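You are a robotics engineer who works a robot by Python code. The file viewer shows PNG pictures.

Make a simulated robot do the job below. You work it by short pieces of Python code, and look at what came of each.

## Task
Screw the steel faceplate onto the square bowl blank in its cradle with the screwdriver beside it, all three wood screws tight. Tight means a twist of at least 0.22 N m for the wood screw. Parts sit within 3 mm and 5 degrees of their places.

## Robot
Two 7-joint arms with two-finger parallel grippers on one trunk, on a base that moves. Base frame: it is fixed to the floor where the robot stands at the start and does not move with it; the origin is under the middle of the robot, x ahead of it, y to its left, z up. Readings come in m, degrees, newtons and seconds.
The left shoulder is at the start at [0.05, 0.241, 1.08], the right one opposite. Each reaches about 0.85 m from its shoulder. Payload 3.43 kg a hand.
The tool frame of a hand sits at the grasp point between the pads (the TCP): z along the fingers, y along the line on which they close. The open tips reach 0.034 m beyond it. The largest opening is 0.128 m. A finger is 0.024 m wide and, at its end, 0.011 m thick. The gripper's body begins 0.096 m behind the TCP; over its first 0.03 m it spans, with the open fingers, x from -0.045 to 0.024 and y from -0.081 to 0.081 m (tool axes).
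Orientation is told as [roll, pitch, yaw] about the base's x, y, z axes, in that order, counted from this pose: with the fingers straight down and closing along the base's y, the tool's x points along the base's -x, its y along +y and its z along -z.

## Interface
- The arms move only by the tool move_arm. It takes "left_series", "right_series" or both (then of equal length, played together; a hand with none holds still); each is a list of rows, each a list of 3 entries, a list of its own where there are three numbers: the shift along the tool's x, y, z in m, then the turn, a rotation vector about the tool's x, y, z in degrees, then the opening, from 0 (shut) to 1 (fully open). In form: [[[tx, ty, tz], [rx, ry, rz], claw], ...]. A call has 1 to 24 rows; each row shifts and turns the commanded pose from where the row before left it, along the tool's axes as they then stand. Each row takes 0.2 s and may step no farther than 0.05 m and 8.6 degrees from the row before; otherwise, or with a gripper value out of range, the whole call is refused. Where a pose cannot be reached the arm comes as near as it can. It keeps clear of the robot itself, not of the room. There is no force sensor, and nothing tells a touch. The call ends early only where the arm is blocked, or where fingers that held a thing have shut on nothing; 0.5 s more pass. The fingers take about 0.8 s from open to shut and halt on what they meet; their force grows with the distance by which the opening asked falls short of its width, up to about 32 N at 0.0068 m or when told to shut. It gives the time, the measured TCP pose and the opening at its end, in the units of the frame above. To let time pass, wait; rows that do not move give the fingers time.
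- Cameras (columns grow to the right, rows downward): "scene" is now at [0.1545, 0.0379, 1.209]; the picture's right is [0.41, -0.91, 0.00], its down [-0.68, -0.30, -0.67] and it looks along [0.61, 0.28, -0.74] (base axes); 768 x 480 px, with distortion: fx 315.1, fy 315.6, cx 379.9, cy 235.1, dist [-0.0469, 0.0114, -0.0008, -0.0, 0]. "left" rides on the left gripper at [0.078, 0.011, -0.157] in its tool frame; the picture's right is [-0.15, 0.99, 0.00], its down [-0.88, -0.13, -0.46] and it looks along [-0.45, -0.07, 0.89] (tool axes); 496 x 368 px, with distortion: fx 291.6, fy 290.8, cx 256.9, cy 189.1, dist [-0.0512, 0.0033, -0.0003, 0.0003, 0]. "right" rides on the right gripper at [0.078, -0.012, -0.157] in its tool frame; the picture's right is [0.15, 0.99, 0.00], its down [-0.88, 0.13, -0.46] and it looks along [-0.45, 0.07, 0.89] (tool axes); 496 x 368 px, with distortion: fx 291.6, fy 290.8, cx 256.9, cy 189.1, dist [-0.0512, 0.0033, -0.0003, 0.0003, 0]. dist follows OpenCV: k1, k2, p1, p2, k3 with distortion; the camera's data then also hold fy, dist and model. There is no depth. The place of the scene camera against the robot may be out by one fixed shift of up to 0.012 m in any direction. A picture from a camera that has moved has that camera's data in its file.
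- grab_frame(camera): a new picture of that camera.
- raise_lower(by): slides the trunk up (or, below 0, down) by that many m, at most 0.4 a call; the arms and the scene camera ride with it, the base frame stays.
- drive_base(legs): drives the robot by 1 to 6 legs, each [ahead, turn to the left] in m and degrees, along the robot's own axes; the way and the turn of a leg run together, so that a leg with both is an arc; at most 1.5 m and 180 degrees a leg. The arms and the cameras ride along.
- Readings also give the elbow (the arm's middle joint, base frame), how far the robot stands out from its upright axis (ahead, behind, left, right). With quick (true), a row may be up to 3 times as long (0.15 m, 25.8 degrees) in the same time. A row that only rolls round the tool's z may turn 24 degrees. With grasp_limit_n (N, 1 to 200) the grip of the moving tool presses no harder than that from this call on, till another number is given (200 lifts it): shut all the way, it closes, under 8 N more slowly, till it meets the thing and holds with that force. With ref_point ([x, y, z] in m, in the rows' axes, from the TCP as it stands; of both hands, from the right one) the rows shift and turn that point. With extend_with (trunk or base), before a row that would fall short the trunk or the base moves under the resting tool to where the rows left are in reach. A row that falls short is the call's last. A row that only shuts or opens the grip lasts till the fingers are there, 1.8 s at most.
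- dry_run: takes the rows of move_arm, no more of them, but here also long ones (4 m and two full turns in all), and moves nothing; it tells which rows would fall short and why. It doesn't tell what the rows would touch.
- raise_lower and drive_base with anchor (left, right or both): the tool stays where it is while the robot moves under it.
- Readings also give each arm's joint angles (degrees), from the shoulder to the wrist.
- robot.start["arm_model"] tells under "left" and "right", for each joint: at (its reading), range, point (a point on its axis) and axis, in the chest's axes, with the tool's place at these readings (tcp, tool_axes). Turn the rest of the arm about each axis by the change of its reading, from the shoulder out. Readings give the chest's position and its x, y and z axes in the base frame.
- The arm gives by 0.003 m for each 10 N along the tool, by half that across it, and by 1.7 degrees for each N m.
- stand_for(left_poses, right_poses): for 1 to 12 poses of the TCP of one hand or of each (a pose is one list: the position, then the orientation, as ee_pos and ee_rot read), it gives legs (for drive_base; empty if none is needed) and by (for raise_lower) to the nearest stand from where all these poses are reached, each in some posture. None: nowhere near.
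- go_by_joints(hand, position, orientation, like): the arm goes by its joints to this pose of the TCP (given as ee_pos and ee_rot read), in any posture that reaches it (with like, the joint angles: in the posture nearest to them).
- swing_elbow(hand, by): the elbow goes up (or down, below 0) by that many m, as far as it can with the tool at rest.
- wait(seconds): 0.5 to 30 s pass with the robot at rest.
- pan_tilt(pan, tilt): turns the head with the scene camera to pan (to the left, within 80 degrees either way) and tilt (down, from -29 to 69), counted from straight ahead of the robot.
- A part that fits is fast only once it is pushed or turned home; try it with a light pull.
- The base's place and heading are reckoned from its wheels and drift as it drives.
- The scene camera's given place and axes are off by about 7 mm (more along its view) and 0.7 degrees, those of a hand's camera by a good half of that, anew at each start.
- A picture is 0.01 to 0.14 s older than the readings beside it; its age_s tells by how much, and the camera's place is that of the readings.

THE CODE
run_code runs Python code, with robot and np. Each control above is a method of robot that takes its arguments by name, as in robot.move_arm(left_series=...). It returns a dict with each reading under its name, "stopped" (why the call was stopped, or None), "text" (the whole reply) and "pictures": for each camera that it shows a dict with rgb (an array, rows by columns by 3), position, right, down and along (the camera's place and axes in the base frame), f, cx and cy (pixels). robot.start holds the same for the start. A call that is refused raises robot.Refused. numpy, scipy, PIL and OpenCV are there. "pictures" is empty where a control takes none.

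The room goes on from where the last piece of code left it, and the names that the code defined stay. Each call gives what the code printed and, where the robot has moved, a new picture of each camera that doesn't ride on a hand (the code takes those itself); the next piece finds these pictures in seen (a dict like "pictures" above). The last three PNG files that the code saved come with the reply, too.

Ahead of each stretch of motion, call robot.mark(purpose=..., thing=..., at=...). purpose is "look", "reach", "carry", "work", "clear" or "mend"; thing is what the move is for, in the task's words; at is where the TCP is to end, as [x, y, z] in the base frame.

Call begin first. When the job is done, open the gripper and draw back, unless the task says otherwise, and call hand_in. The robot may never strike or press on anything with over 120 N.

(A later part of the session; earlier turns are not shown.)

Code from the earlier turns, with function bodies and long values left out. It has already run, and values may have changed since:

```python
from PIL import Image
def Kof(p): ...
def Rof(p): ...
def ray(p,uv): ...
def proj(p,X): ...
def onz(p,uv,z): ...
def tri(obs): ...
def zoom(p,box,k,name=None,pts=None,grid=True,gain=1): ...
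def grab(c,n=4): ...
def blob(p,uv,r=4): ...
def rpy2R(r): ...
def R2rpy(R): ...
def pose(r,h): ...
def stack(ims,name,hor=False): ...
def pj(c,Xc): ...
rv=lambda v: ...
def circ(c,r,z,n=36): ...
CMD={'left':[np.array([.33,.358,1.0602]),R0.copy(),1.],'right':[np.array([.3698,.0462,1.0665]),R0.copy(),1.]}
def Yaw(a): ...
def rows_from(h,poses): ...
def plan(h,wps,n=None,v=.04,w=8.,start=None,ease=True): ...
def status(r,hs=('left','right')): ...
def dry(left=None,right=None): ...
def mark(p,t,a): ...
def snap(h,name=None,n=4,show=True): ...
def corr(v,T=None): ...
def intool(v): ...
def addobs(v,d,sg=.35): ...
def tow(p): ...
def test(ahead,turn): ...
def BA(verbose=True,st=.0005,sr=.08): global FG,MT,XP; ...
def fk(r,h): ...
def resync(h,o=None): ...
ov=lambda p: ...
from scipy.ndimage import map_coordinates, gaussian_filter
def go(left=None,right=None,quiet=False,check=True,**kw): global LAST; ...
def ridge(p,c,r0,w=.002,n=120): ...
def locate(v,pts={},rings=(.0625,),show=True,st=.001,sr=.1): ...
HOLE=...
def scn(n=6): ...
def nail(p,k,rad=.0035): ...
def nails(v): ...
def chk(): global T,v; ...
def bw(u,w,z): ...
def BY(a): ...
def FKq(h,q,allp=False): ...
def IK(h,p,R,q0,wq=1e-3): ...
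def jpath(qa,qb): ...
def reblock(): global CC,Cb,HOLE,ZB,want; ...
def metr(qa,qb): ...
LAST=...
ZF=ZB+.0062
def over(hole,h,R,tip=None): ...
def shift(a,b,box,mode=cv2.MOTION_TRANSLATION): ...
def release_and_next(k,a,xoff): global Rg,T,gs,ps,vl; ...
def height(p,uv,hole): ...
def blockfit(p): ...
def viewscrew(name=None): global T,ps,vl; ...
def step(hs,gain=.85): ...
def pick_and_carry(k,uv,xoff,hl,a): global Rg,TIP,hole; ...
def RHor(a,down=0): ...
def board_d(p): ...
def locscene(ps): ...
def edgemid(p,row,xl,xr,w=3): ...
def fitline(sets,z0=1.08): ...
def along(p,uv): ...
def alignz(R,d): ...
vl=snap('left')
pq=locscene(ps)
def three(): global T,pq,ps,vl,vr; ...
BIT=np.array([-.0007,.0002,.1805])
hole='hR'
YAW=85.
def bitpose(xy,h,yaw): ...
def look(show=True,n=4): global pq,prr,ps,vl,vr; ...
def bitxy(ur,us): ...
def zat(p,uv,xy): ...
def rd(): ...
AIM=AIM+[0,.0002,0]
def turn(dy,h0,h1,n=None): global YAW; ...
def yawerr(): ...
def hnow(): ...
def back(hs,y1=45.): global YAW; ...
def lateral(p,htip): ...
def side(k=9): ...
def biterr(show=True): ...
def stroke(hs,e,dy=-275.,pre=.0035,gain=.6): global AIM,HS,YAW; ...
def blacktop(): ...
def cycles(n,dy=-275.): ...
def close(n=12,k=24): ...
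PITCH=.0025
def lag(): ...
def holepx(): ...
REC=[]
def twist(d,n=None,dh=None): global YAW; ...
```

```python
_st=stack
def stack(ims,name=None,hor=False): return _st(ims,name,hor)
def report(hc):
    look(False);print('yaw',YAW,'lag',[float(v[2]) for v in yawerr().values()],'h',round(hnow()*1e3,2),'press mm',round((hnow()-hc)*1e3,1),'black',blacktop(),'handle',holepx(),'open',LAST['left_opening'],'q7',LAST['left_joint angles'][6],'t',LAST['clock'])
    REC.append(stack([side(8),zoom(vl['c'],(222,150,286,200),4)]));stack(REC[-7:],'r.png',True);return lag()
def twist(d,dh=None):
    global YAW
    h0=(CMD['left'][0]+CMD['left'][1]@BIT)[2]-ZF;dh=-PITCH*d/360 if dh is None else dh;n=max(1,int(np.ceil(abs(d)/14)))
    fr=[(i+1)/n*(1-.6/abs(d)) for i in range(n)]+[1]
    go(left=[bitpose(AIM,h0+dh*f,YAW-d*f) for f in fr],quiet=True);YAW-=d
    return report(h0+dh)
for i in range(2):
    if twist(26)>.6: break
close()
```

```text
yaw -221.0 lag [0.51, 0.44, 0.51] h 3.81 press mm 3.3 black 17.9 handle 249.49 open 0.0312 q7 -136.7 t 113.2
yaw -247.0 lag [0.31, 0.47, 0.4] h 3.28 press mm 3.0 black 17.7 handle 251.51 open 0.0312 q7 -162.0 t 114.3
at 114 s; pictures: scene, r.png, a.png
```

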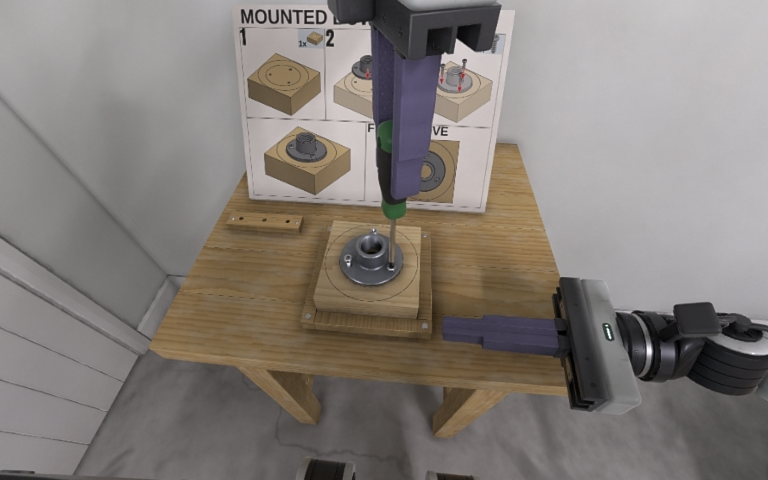

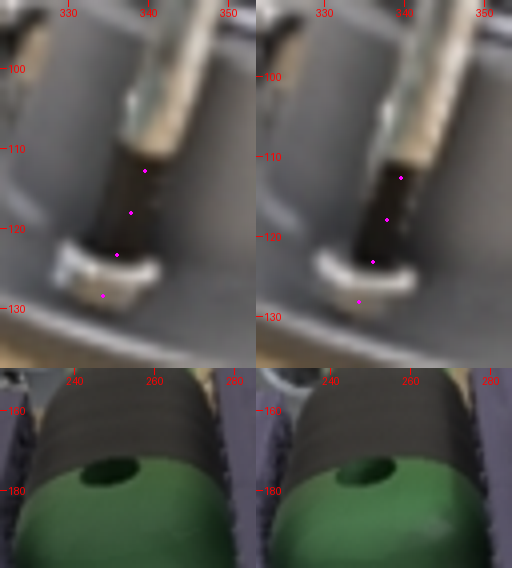

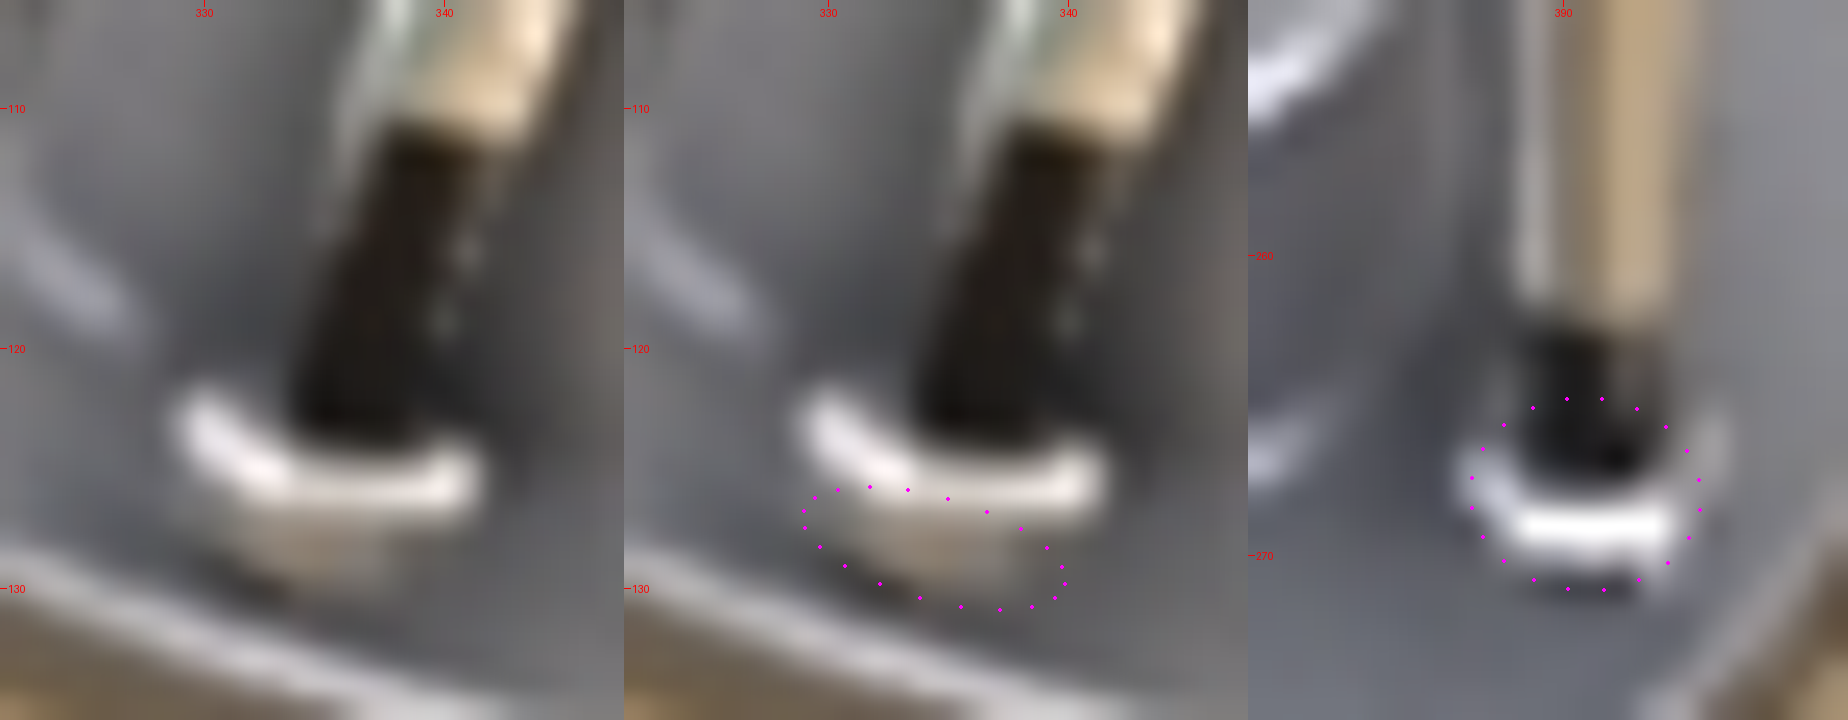

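```python
HS=.0034
back(HS,-62.);look(False);e,ok=biterr();print('free lag',lag());REC=[stack([side(8),zoom(vl['c'],(222,150,286,200),4)])]
assert ok and np.linalg.norm(e)<.003
def enter(e,d,pre=.0055):
    global AIM,YAW
    AIM=AIM-np.r_[e,0]*.7;n=max(1,int(np.ceil(d/23.5)))
    go(left=[bitpose(AIM,HS+.004,YAW),bitpose(AIM,HS,YAW),bitpose(AIM,HS-pre,YAW)]+[bitpose(AIM,HS-pre-PITCH*d/360*f,YAW-d*f) for f in [(i+1)/n*(1-.6/d) for i in range(n)]+[1]],quiet=True);YAW-=d
    return report(HS-pre-PITCH*d/360)
l=enter(e,22)
for i in range(2):
    if l>.65: break
    l=twist(14)
```

```text
left pos [0.4555 0.1913 1.0453] rot [0.0, -0.1, -39.1] err mm [-1.1  0.4  0.3] deg [-0.06 -0.08  0.31] open 0.0312 q [133.6, 15.8, -104.6, 95.2, 131.5, -86.5, 10.9]
clock 116.8 stopped None chest [0.1166, 0.0226, 1.0796]
bit off [-1.48 -1.05] | side 1.25 1.9 0.48 scene 2.25 -0.15 0.17 tip h 6.8
free lag 0.27
yaw -84.0 lag [0.51, 0.37, 0.54] h 3.22 press mm 5.5 black 17.5 handle 247.33 open 0.0312 q7 -9.0 t 118.0
yaw -98.0 lag [0.41, 0.34, 0.43] h 3.02 press mm 5.4 black 17.5 handle 247.89 open 0.0312 q7 -21.7 t 118.7
yaw -112.0 lag [0.51, 0.42, 0.49] h 2.75 press mm 5.2 black 17.4 handle 248.78 open 0.0312 q7 -34.9 t 119.4
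at 119 s; pictures: scene, r.png
```

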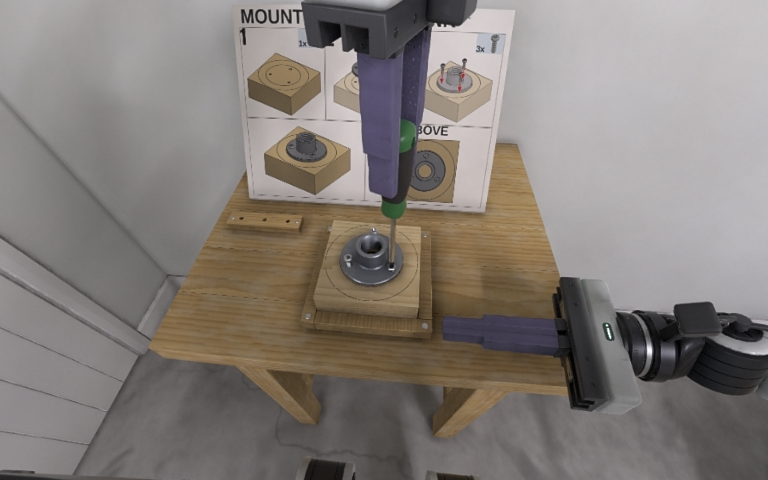

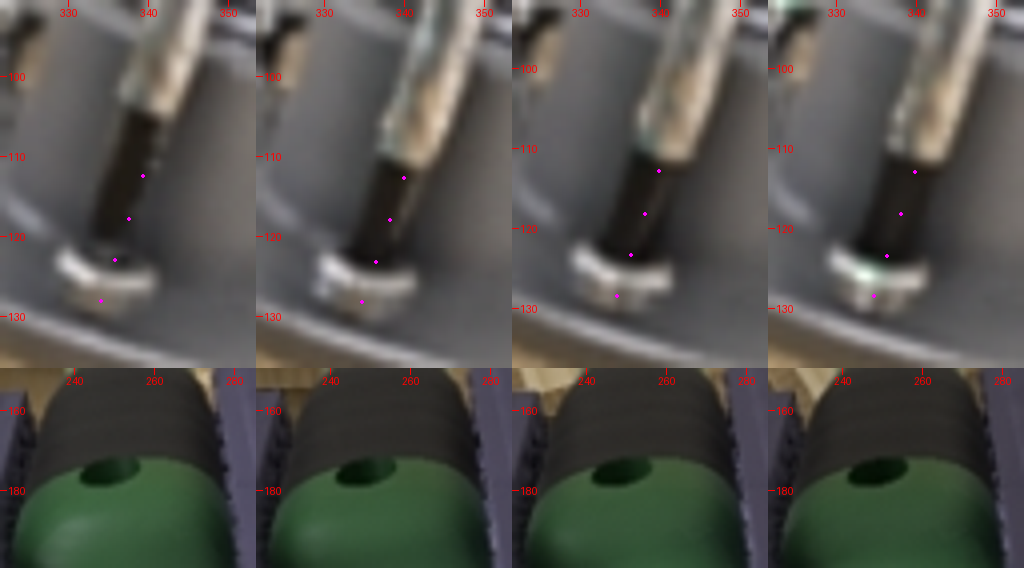

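```python
for i in range(4):
    l=twist(14)
    if l>.65: break
close()
```

```text
yaw -126.0 lag [0.31, 0.3, 0.35] h 2.94 press mm 5.5 black 17.3 handle 248.73 open 0.0312 q7 -47.5 t 120.2
yaw -140.0 lag [0.61, 0.73, 0.62] h 3.23 press mm 5.9 black 17.2 handle 248.86 open 0.0312 q7 -60.5 t 120.7
yaw -154.0 lag [0.31, 0.15, 0.36] h 2.34 press mm 5.1 black 17.1 handle 248.77 open 0.0312 q7 -73.6 t 121.4
yaw -168.0 lag [0.41, 0.24, 0.26] h 2.69 press mm 5.5 black 17.1 handle 248.95 open 0.0312 q7 -87.4 t 122.1
at 122 s; pictures: scene, r.png, a.png
```

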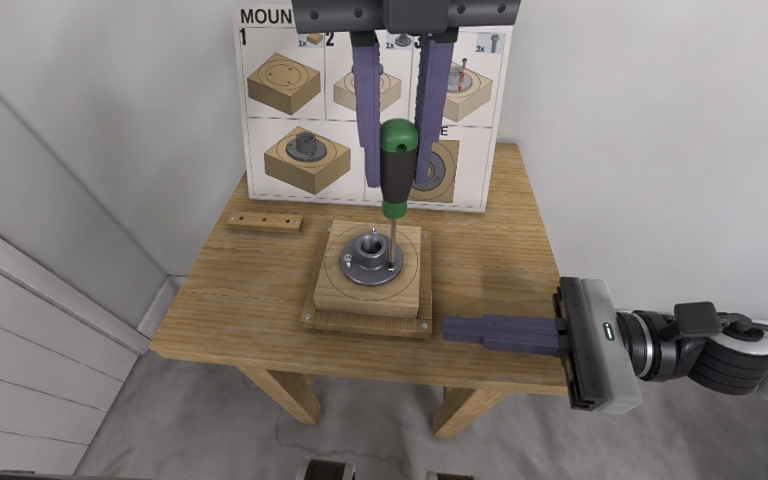

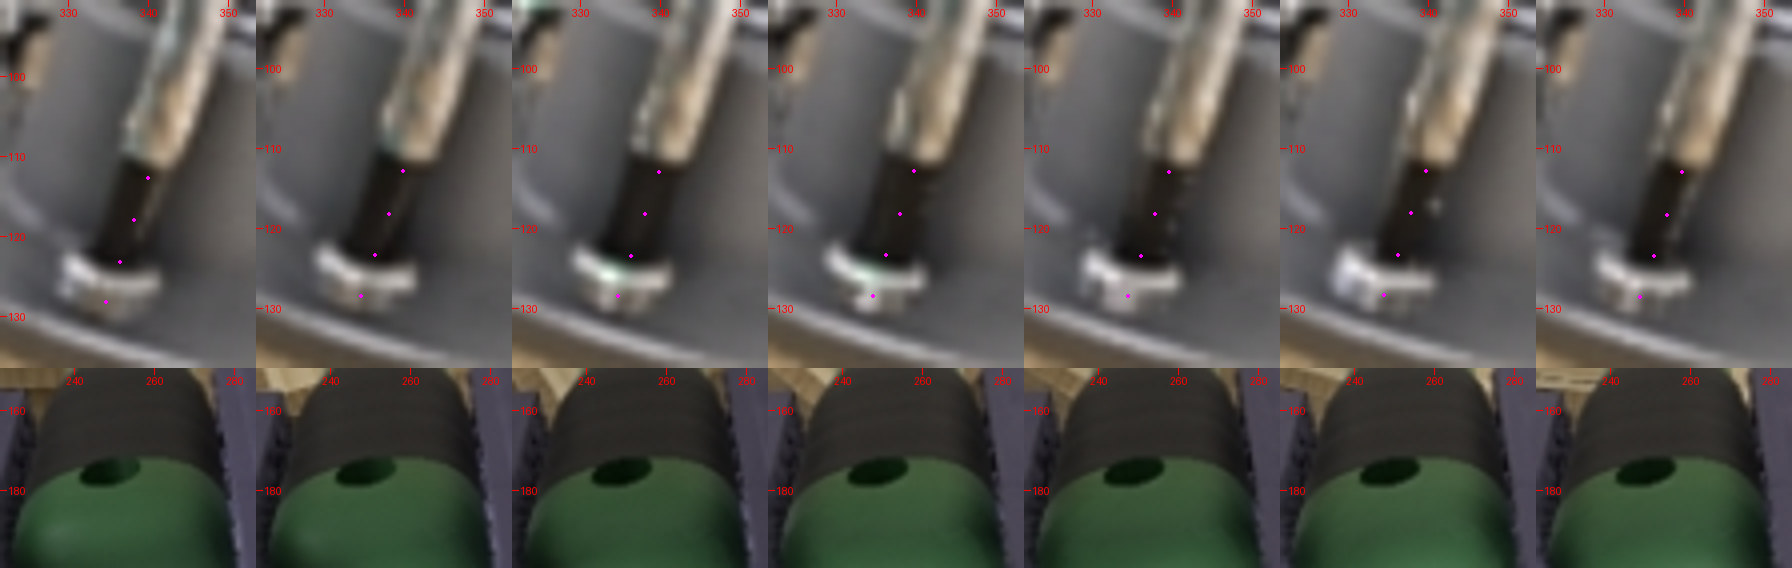

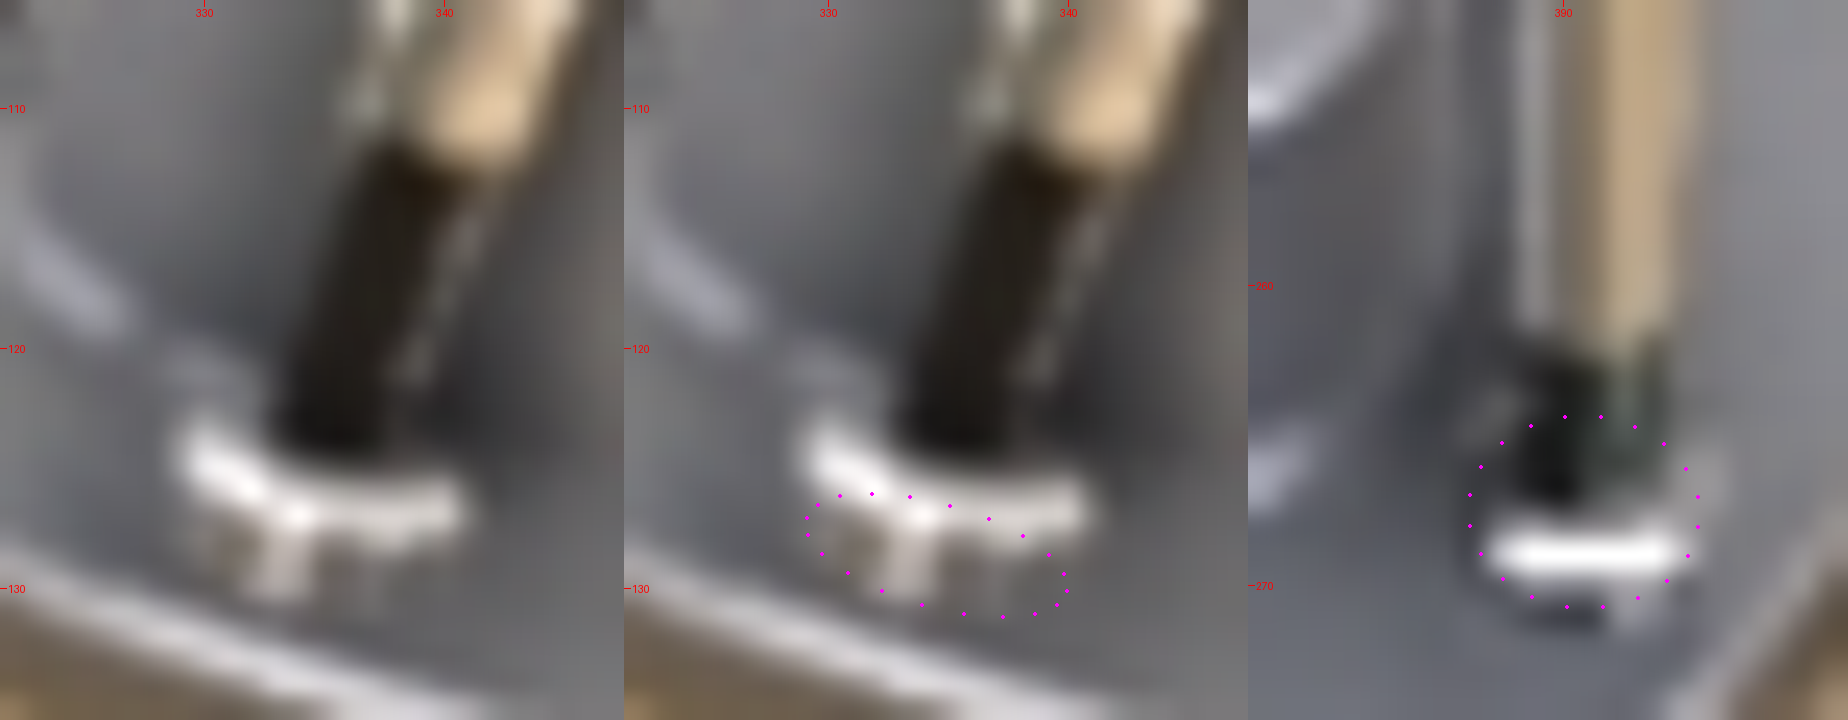

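```python
def blacktop():
    H=HOLE[hole];d=H[:2]-prr['position'][:2];d/=np.linalg.norm(d);n=np.array([-d[1],d[0]]);hh=hnow()+np.arange(.009,.019,.00005);g=prr['rgb'].astype(float)[...,0]
    pr=np.mean([map_coordinates(g,proj(prr,np.c_[np.tile(H[:2]+n*o-d*np.sqrt(.003**2-o*o),(len(hh),1)),ZF+hh])[:,::-1].T,order=1) for o in np.linspace(-.002,.002,9)],0)
    gr=gaussian_filter(np.gradient(pr),8);m=np.clip(gr-gr.max()*.4,0,None);i=np.argmax(gr);m[np.abs(hh-hh[i])>.0015]=0
    return round(float((m*hh).sum()/m.sum())*1e3,2)
print(blacktop())
for i in range(3):
    l=twist(14)
    if l>.7: break
close()
```

```text
17.08
yaw -182.0 lag [0.31, 0.31, 0.32] h 2.51 press mm 5.4 black 17.05 handle 249.16 open 0.0312 q7 -100.0 t 122.7
yaw -196.0 lag [0.31, 0.17, 0.4] h 2.45 press mm 5.5 black 16.89 handle 249.42 open 0.0312 q7 -113.7 t 123.3
yaw -210.0 lag [0.41, 0.18, 0.33] h 2.17 press mm 5.3 black 16.78 handle 249.18 open 0.0312 q7 -127.0 t 123.9
at 124 s; pictures: scene, r.png, a.png
```

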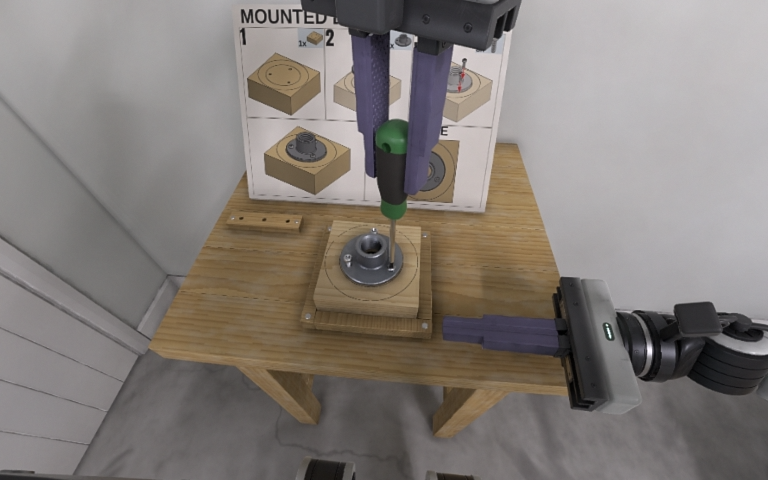

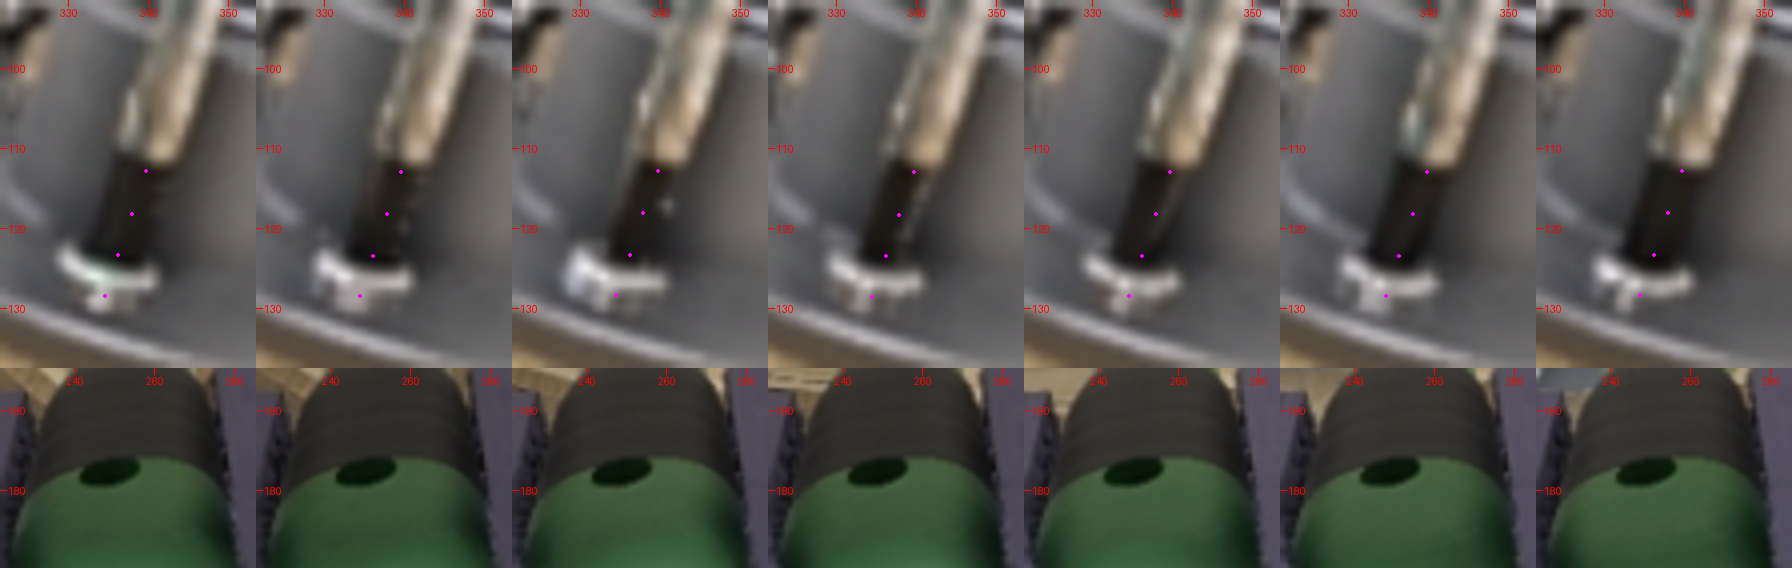

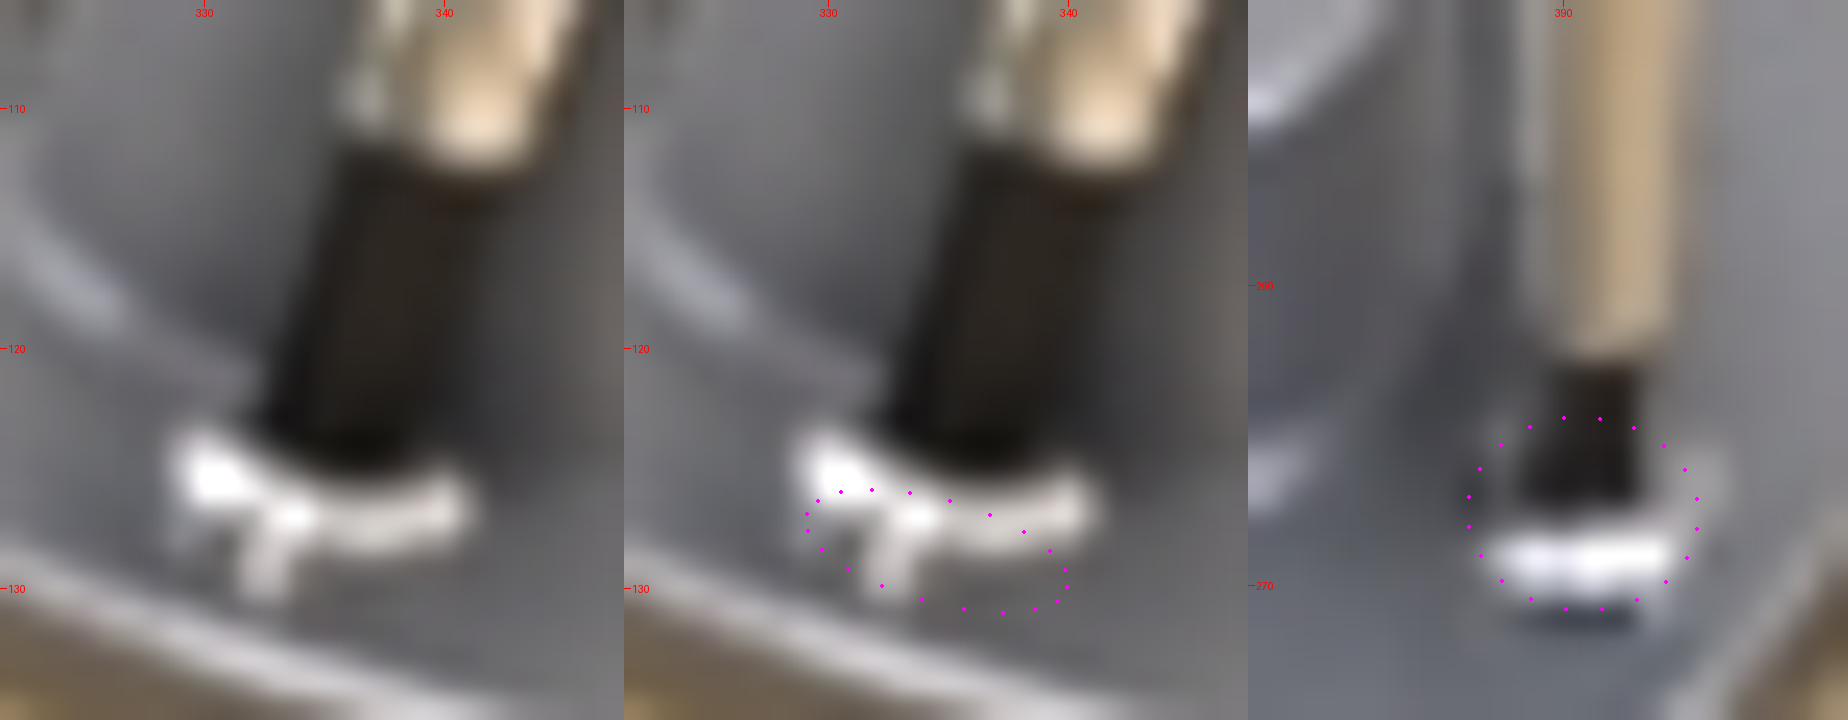

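```python
for i in range(3):
    l=twist(13)
    if l>.7: break
close()
```

```text
yaw -223.0 lag [0.21, 0.05, 0.17] h 2.12 press mm 5.3 black 16.63 handle 249.73 open 0.0312 q7 -139.6 t 124.5
yaw -236.0 lag [0.51, 0.49, 0.47] h 2.61 press mm 5.9 black 16.5 handle 250.05 open 0.0312 q7 -151.8 t 125.1
yaw -249.0 lag [0.21, 0.32, 0.39] h 3.15 press mm 6.5 black 16.43 handle 251.72 open 0.0312 q7 -164.5 t 125.8
at 126 s; pictures: scene, r.png, a.png
```

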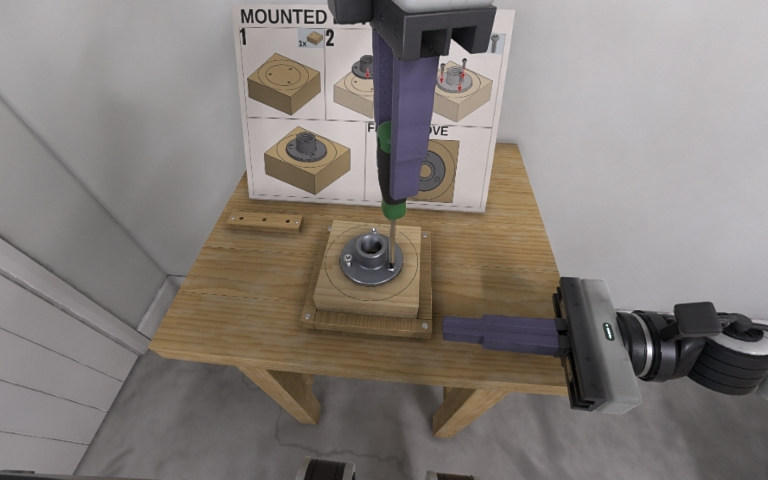

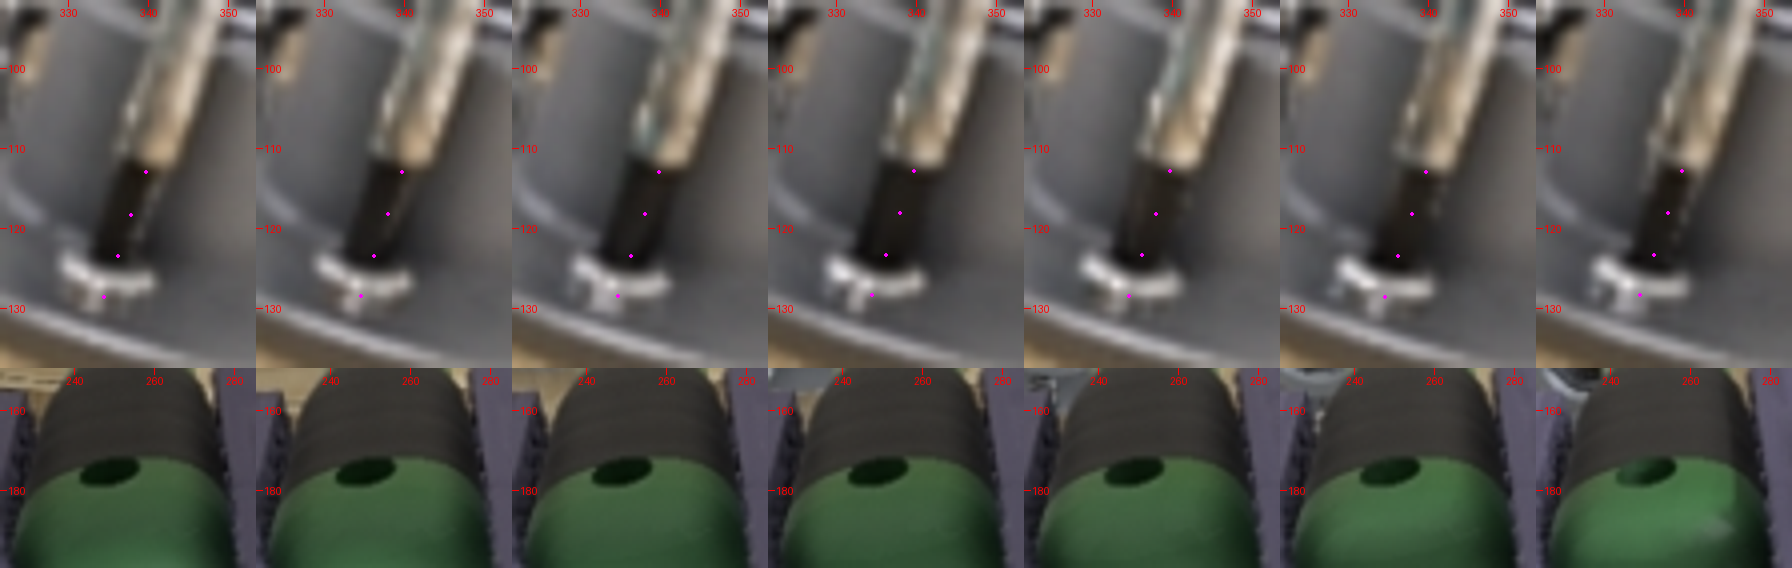

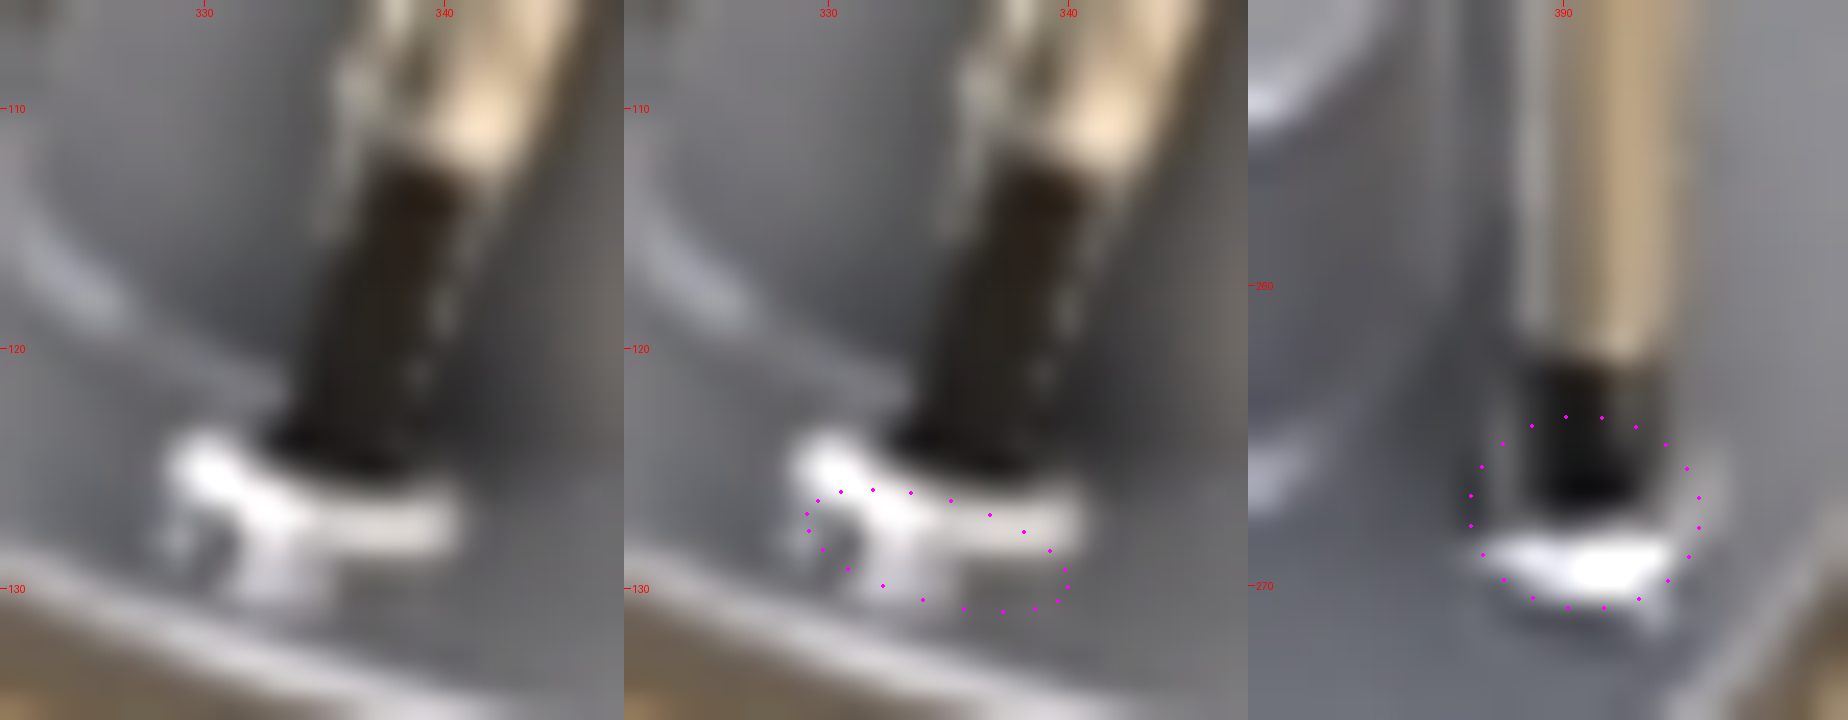

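```python
look(False,16)
stack([zoom(prr,(420,55,480,100),16,gain=1.9),zoom(pq,(283,128,331,168),18,gain=1.9)],'a.png',True)
zoom(prr,(305,80,395,145),18,'r.png',gain=1.6)
zoom(vl['c'],(0,0,496,300),3,'l.png')
```

```text
at 126 s; pictures: a.png, r.png, l.png
```

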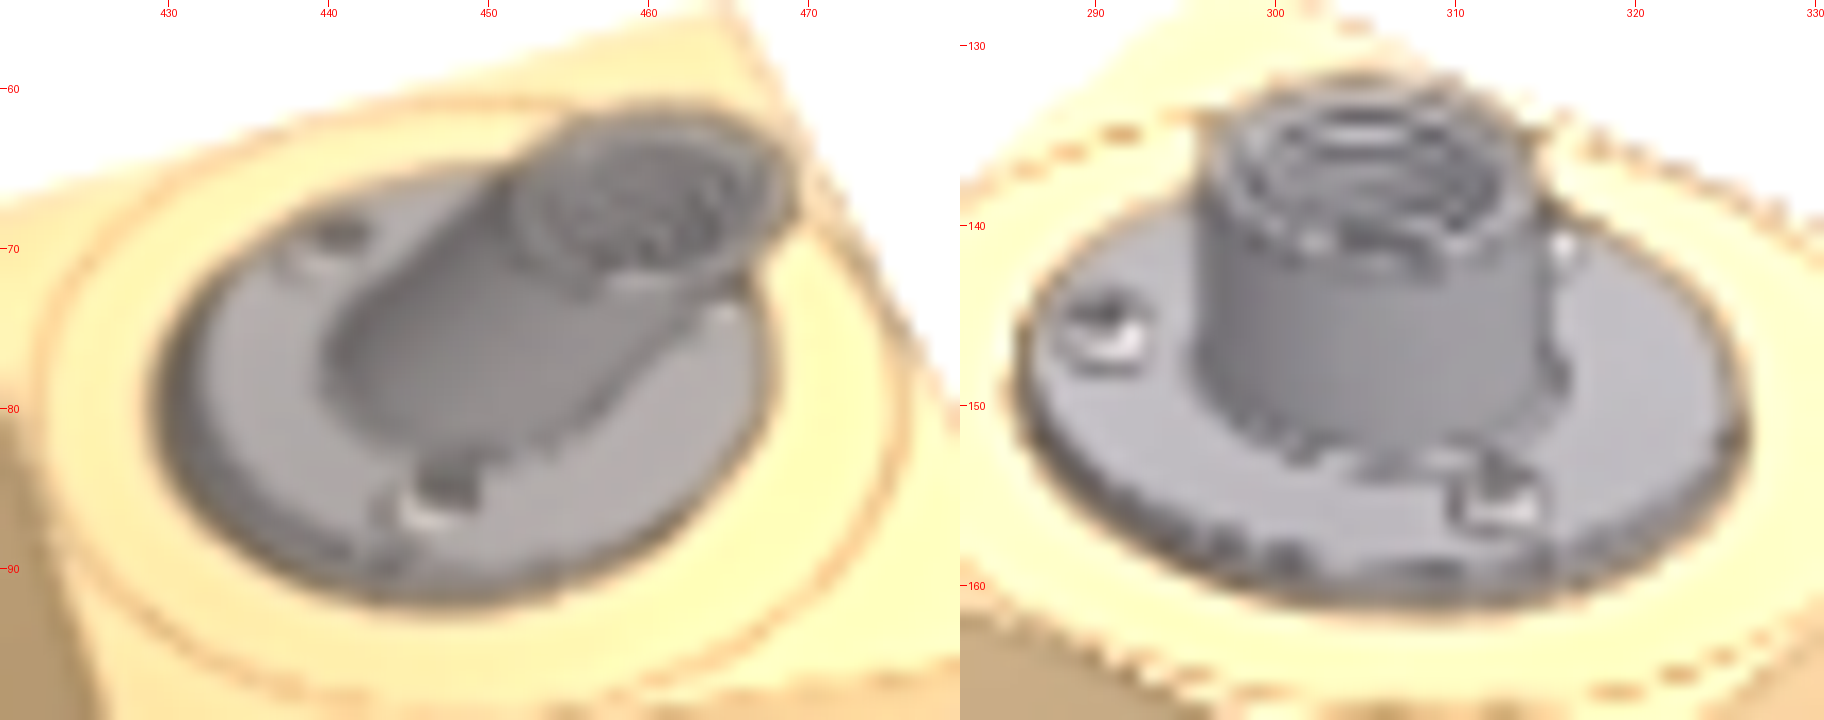

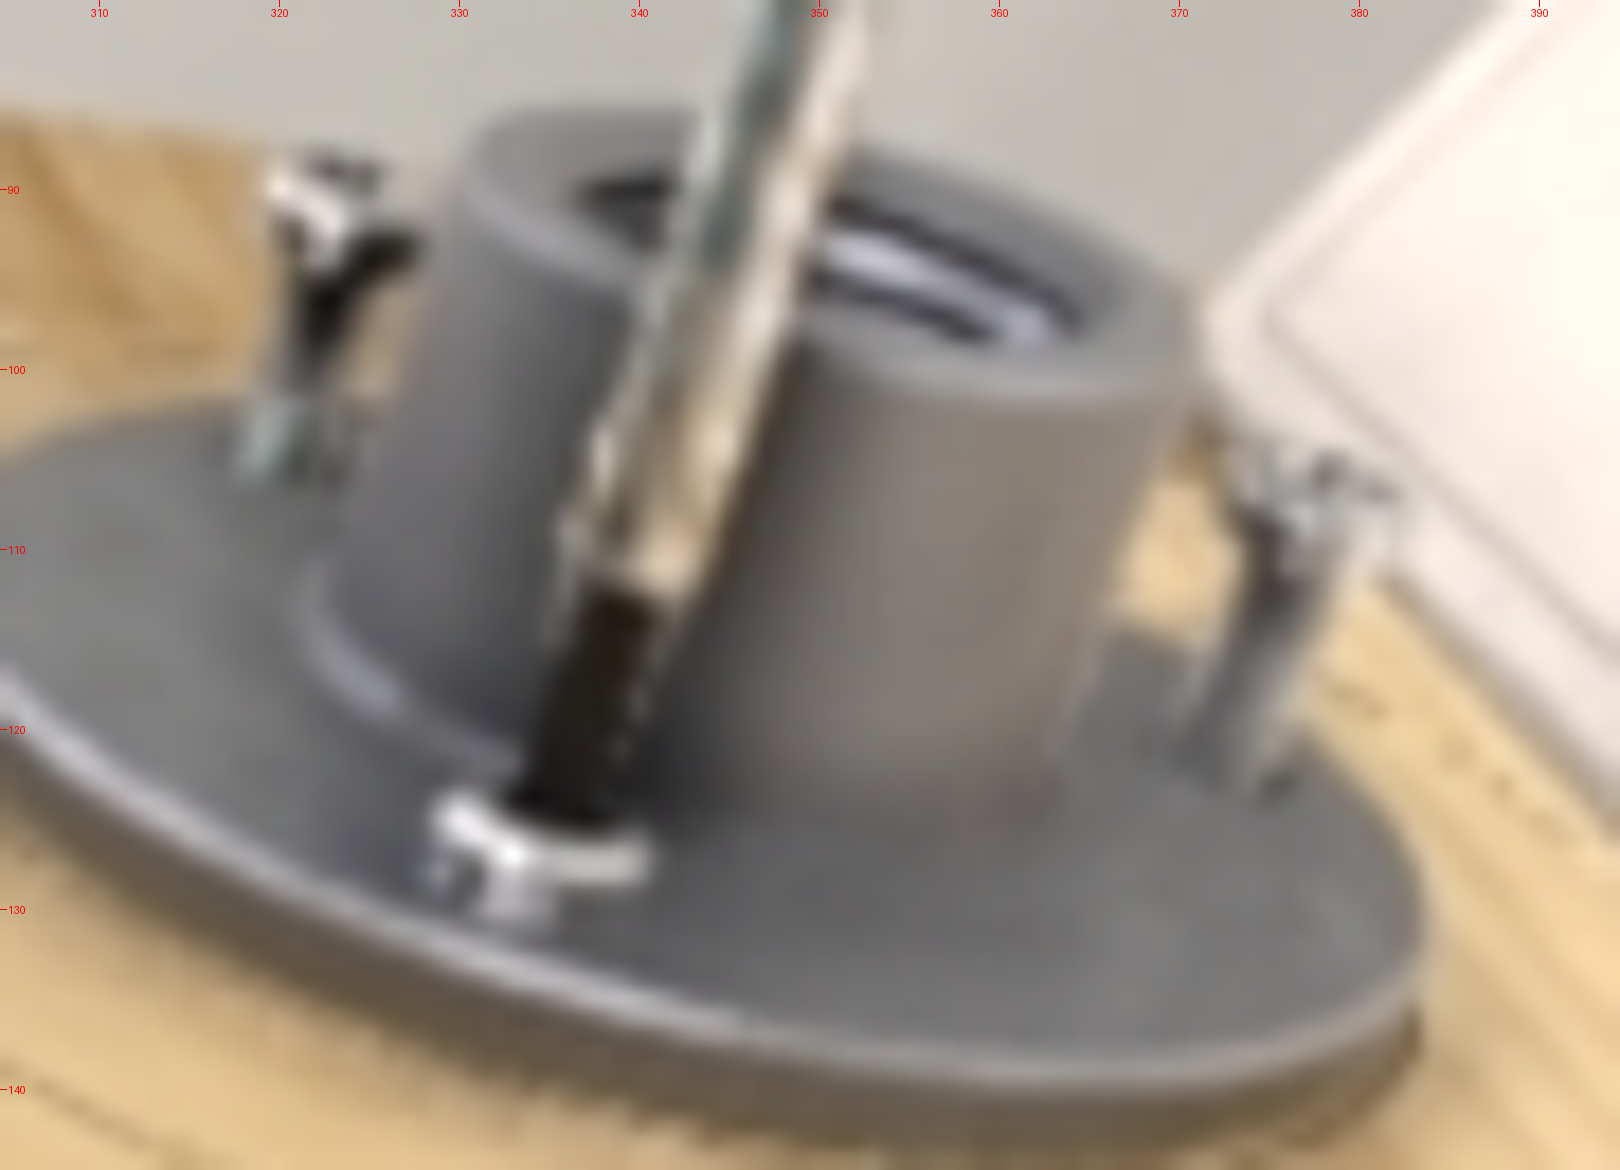

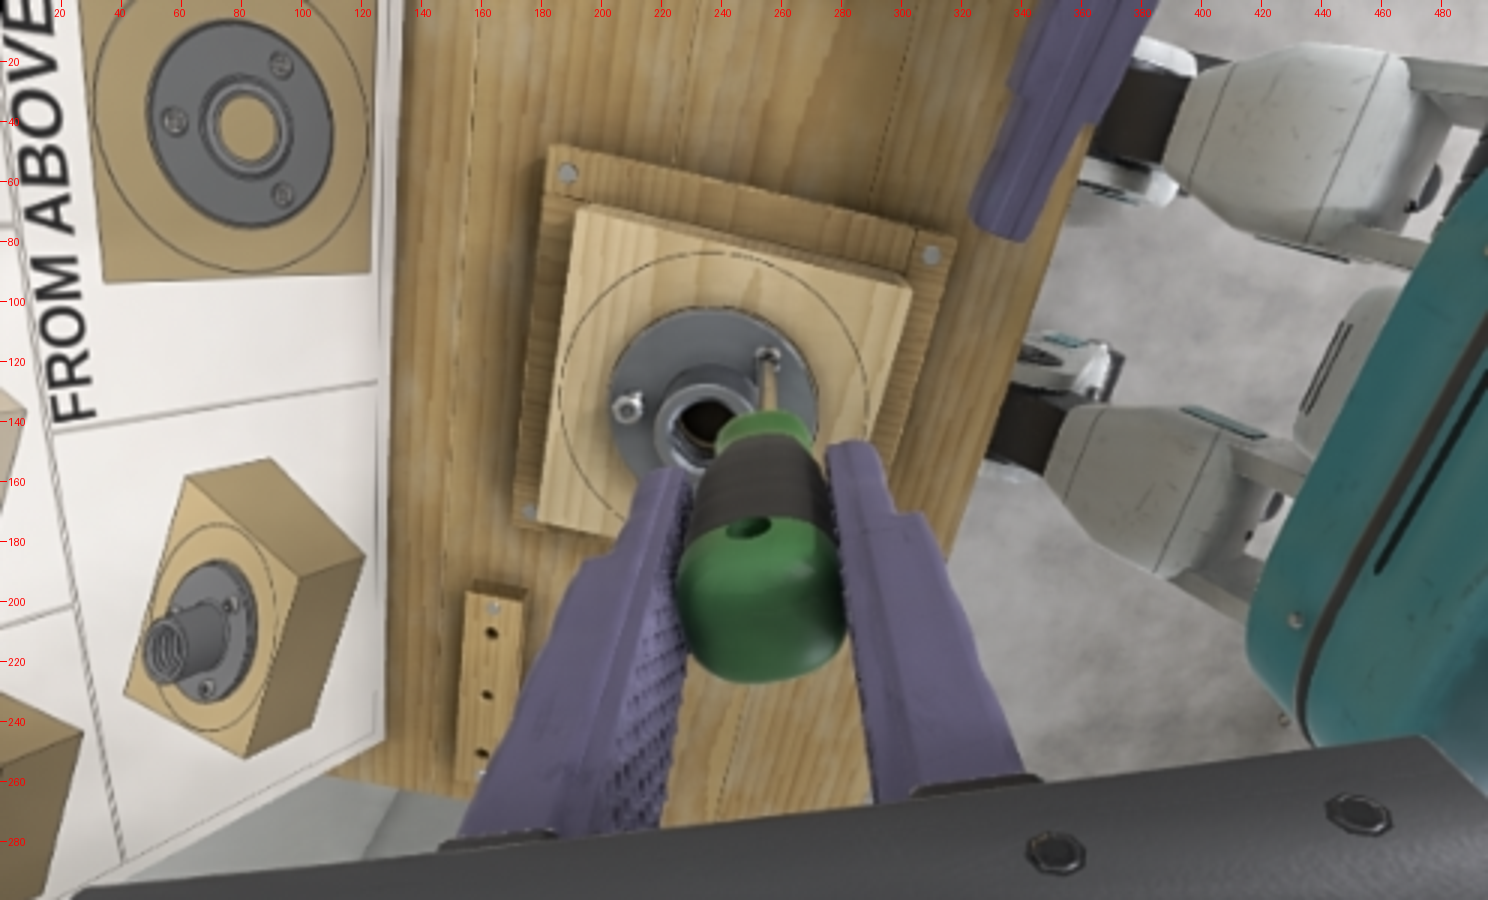

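```python
HS=.0022
back(HS,-64.);look(False);e,ok=biterr();print('free lag',lag());REC=[stack([side(8),zoom(vl['c'],(222,150,286,200),4)])]
close();Image.open('a.png').save('l.png')
assert ok and np.linalg.norm(e)<.003
l=enter(e,20)
for i in range(3):
    if l>.7: break
    l=twist(14)
```

```text
left pos [0.4581 0.1926 1.0429] rot [0.0, 0.0, -41.0] err mm [ 0.4  1.  -0.9] deg [0.   0.   0.41] open 0.0312 q [133.6, 15.7, -105.1, 95.2, 131.3, -86.1, 8.7]
clock 128.3 stopped None chest [0.1162, 0.0237, 1.0809]
bit off [0.65 0.56] | side -1.0 0.06 0.43 scene 2.0 0.54 0.34 tip h 4.6
free lag 0.35
yaw -84.0 lag [1.41, 1.42, 1.43] h 1.79 press mm 5.2 black 16.41 handle 247.37 open 0.0312 q7 -8.4 t 129.5
at 130 s; pictures: scene, a.png, l.png, r.png
```

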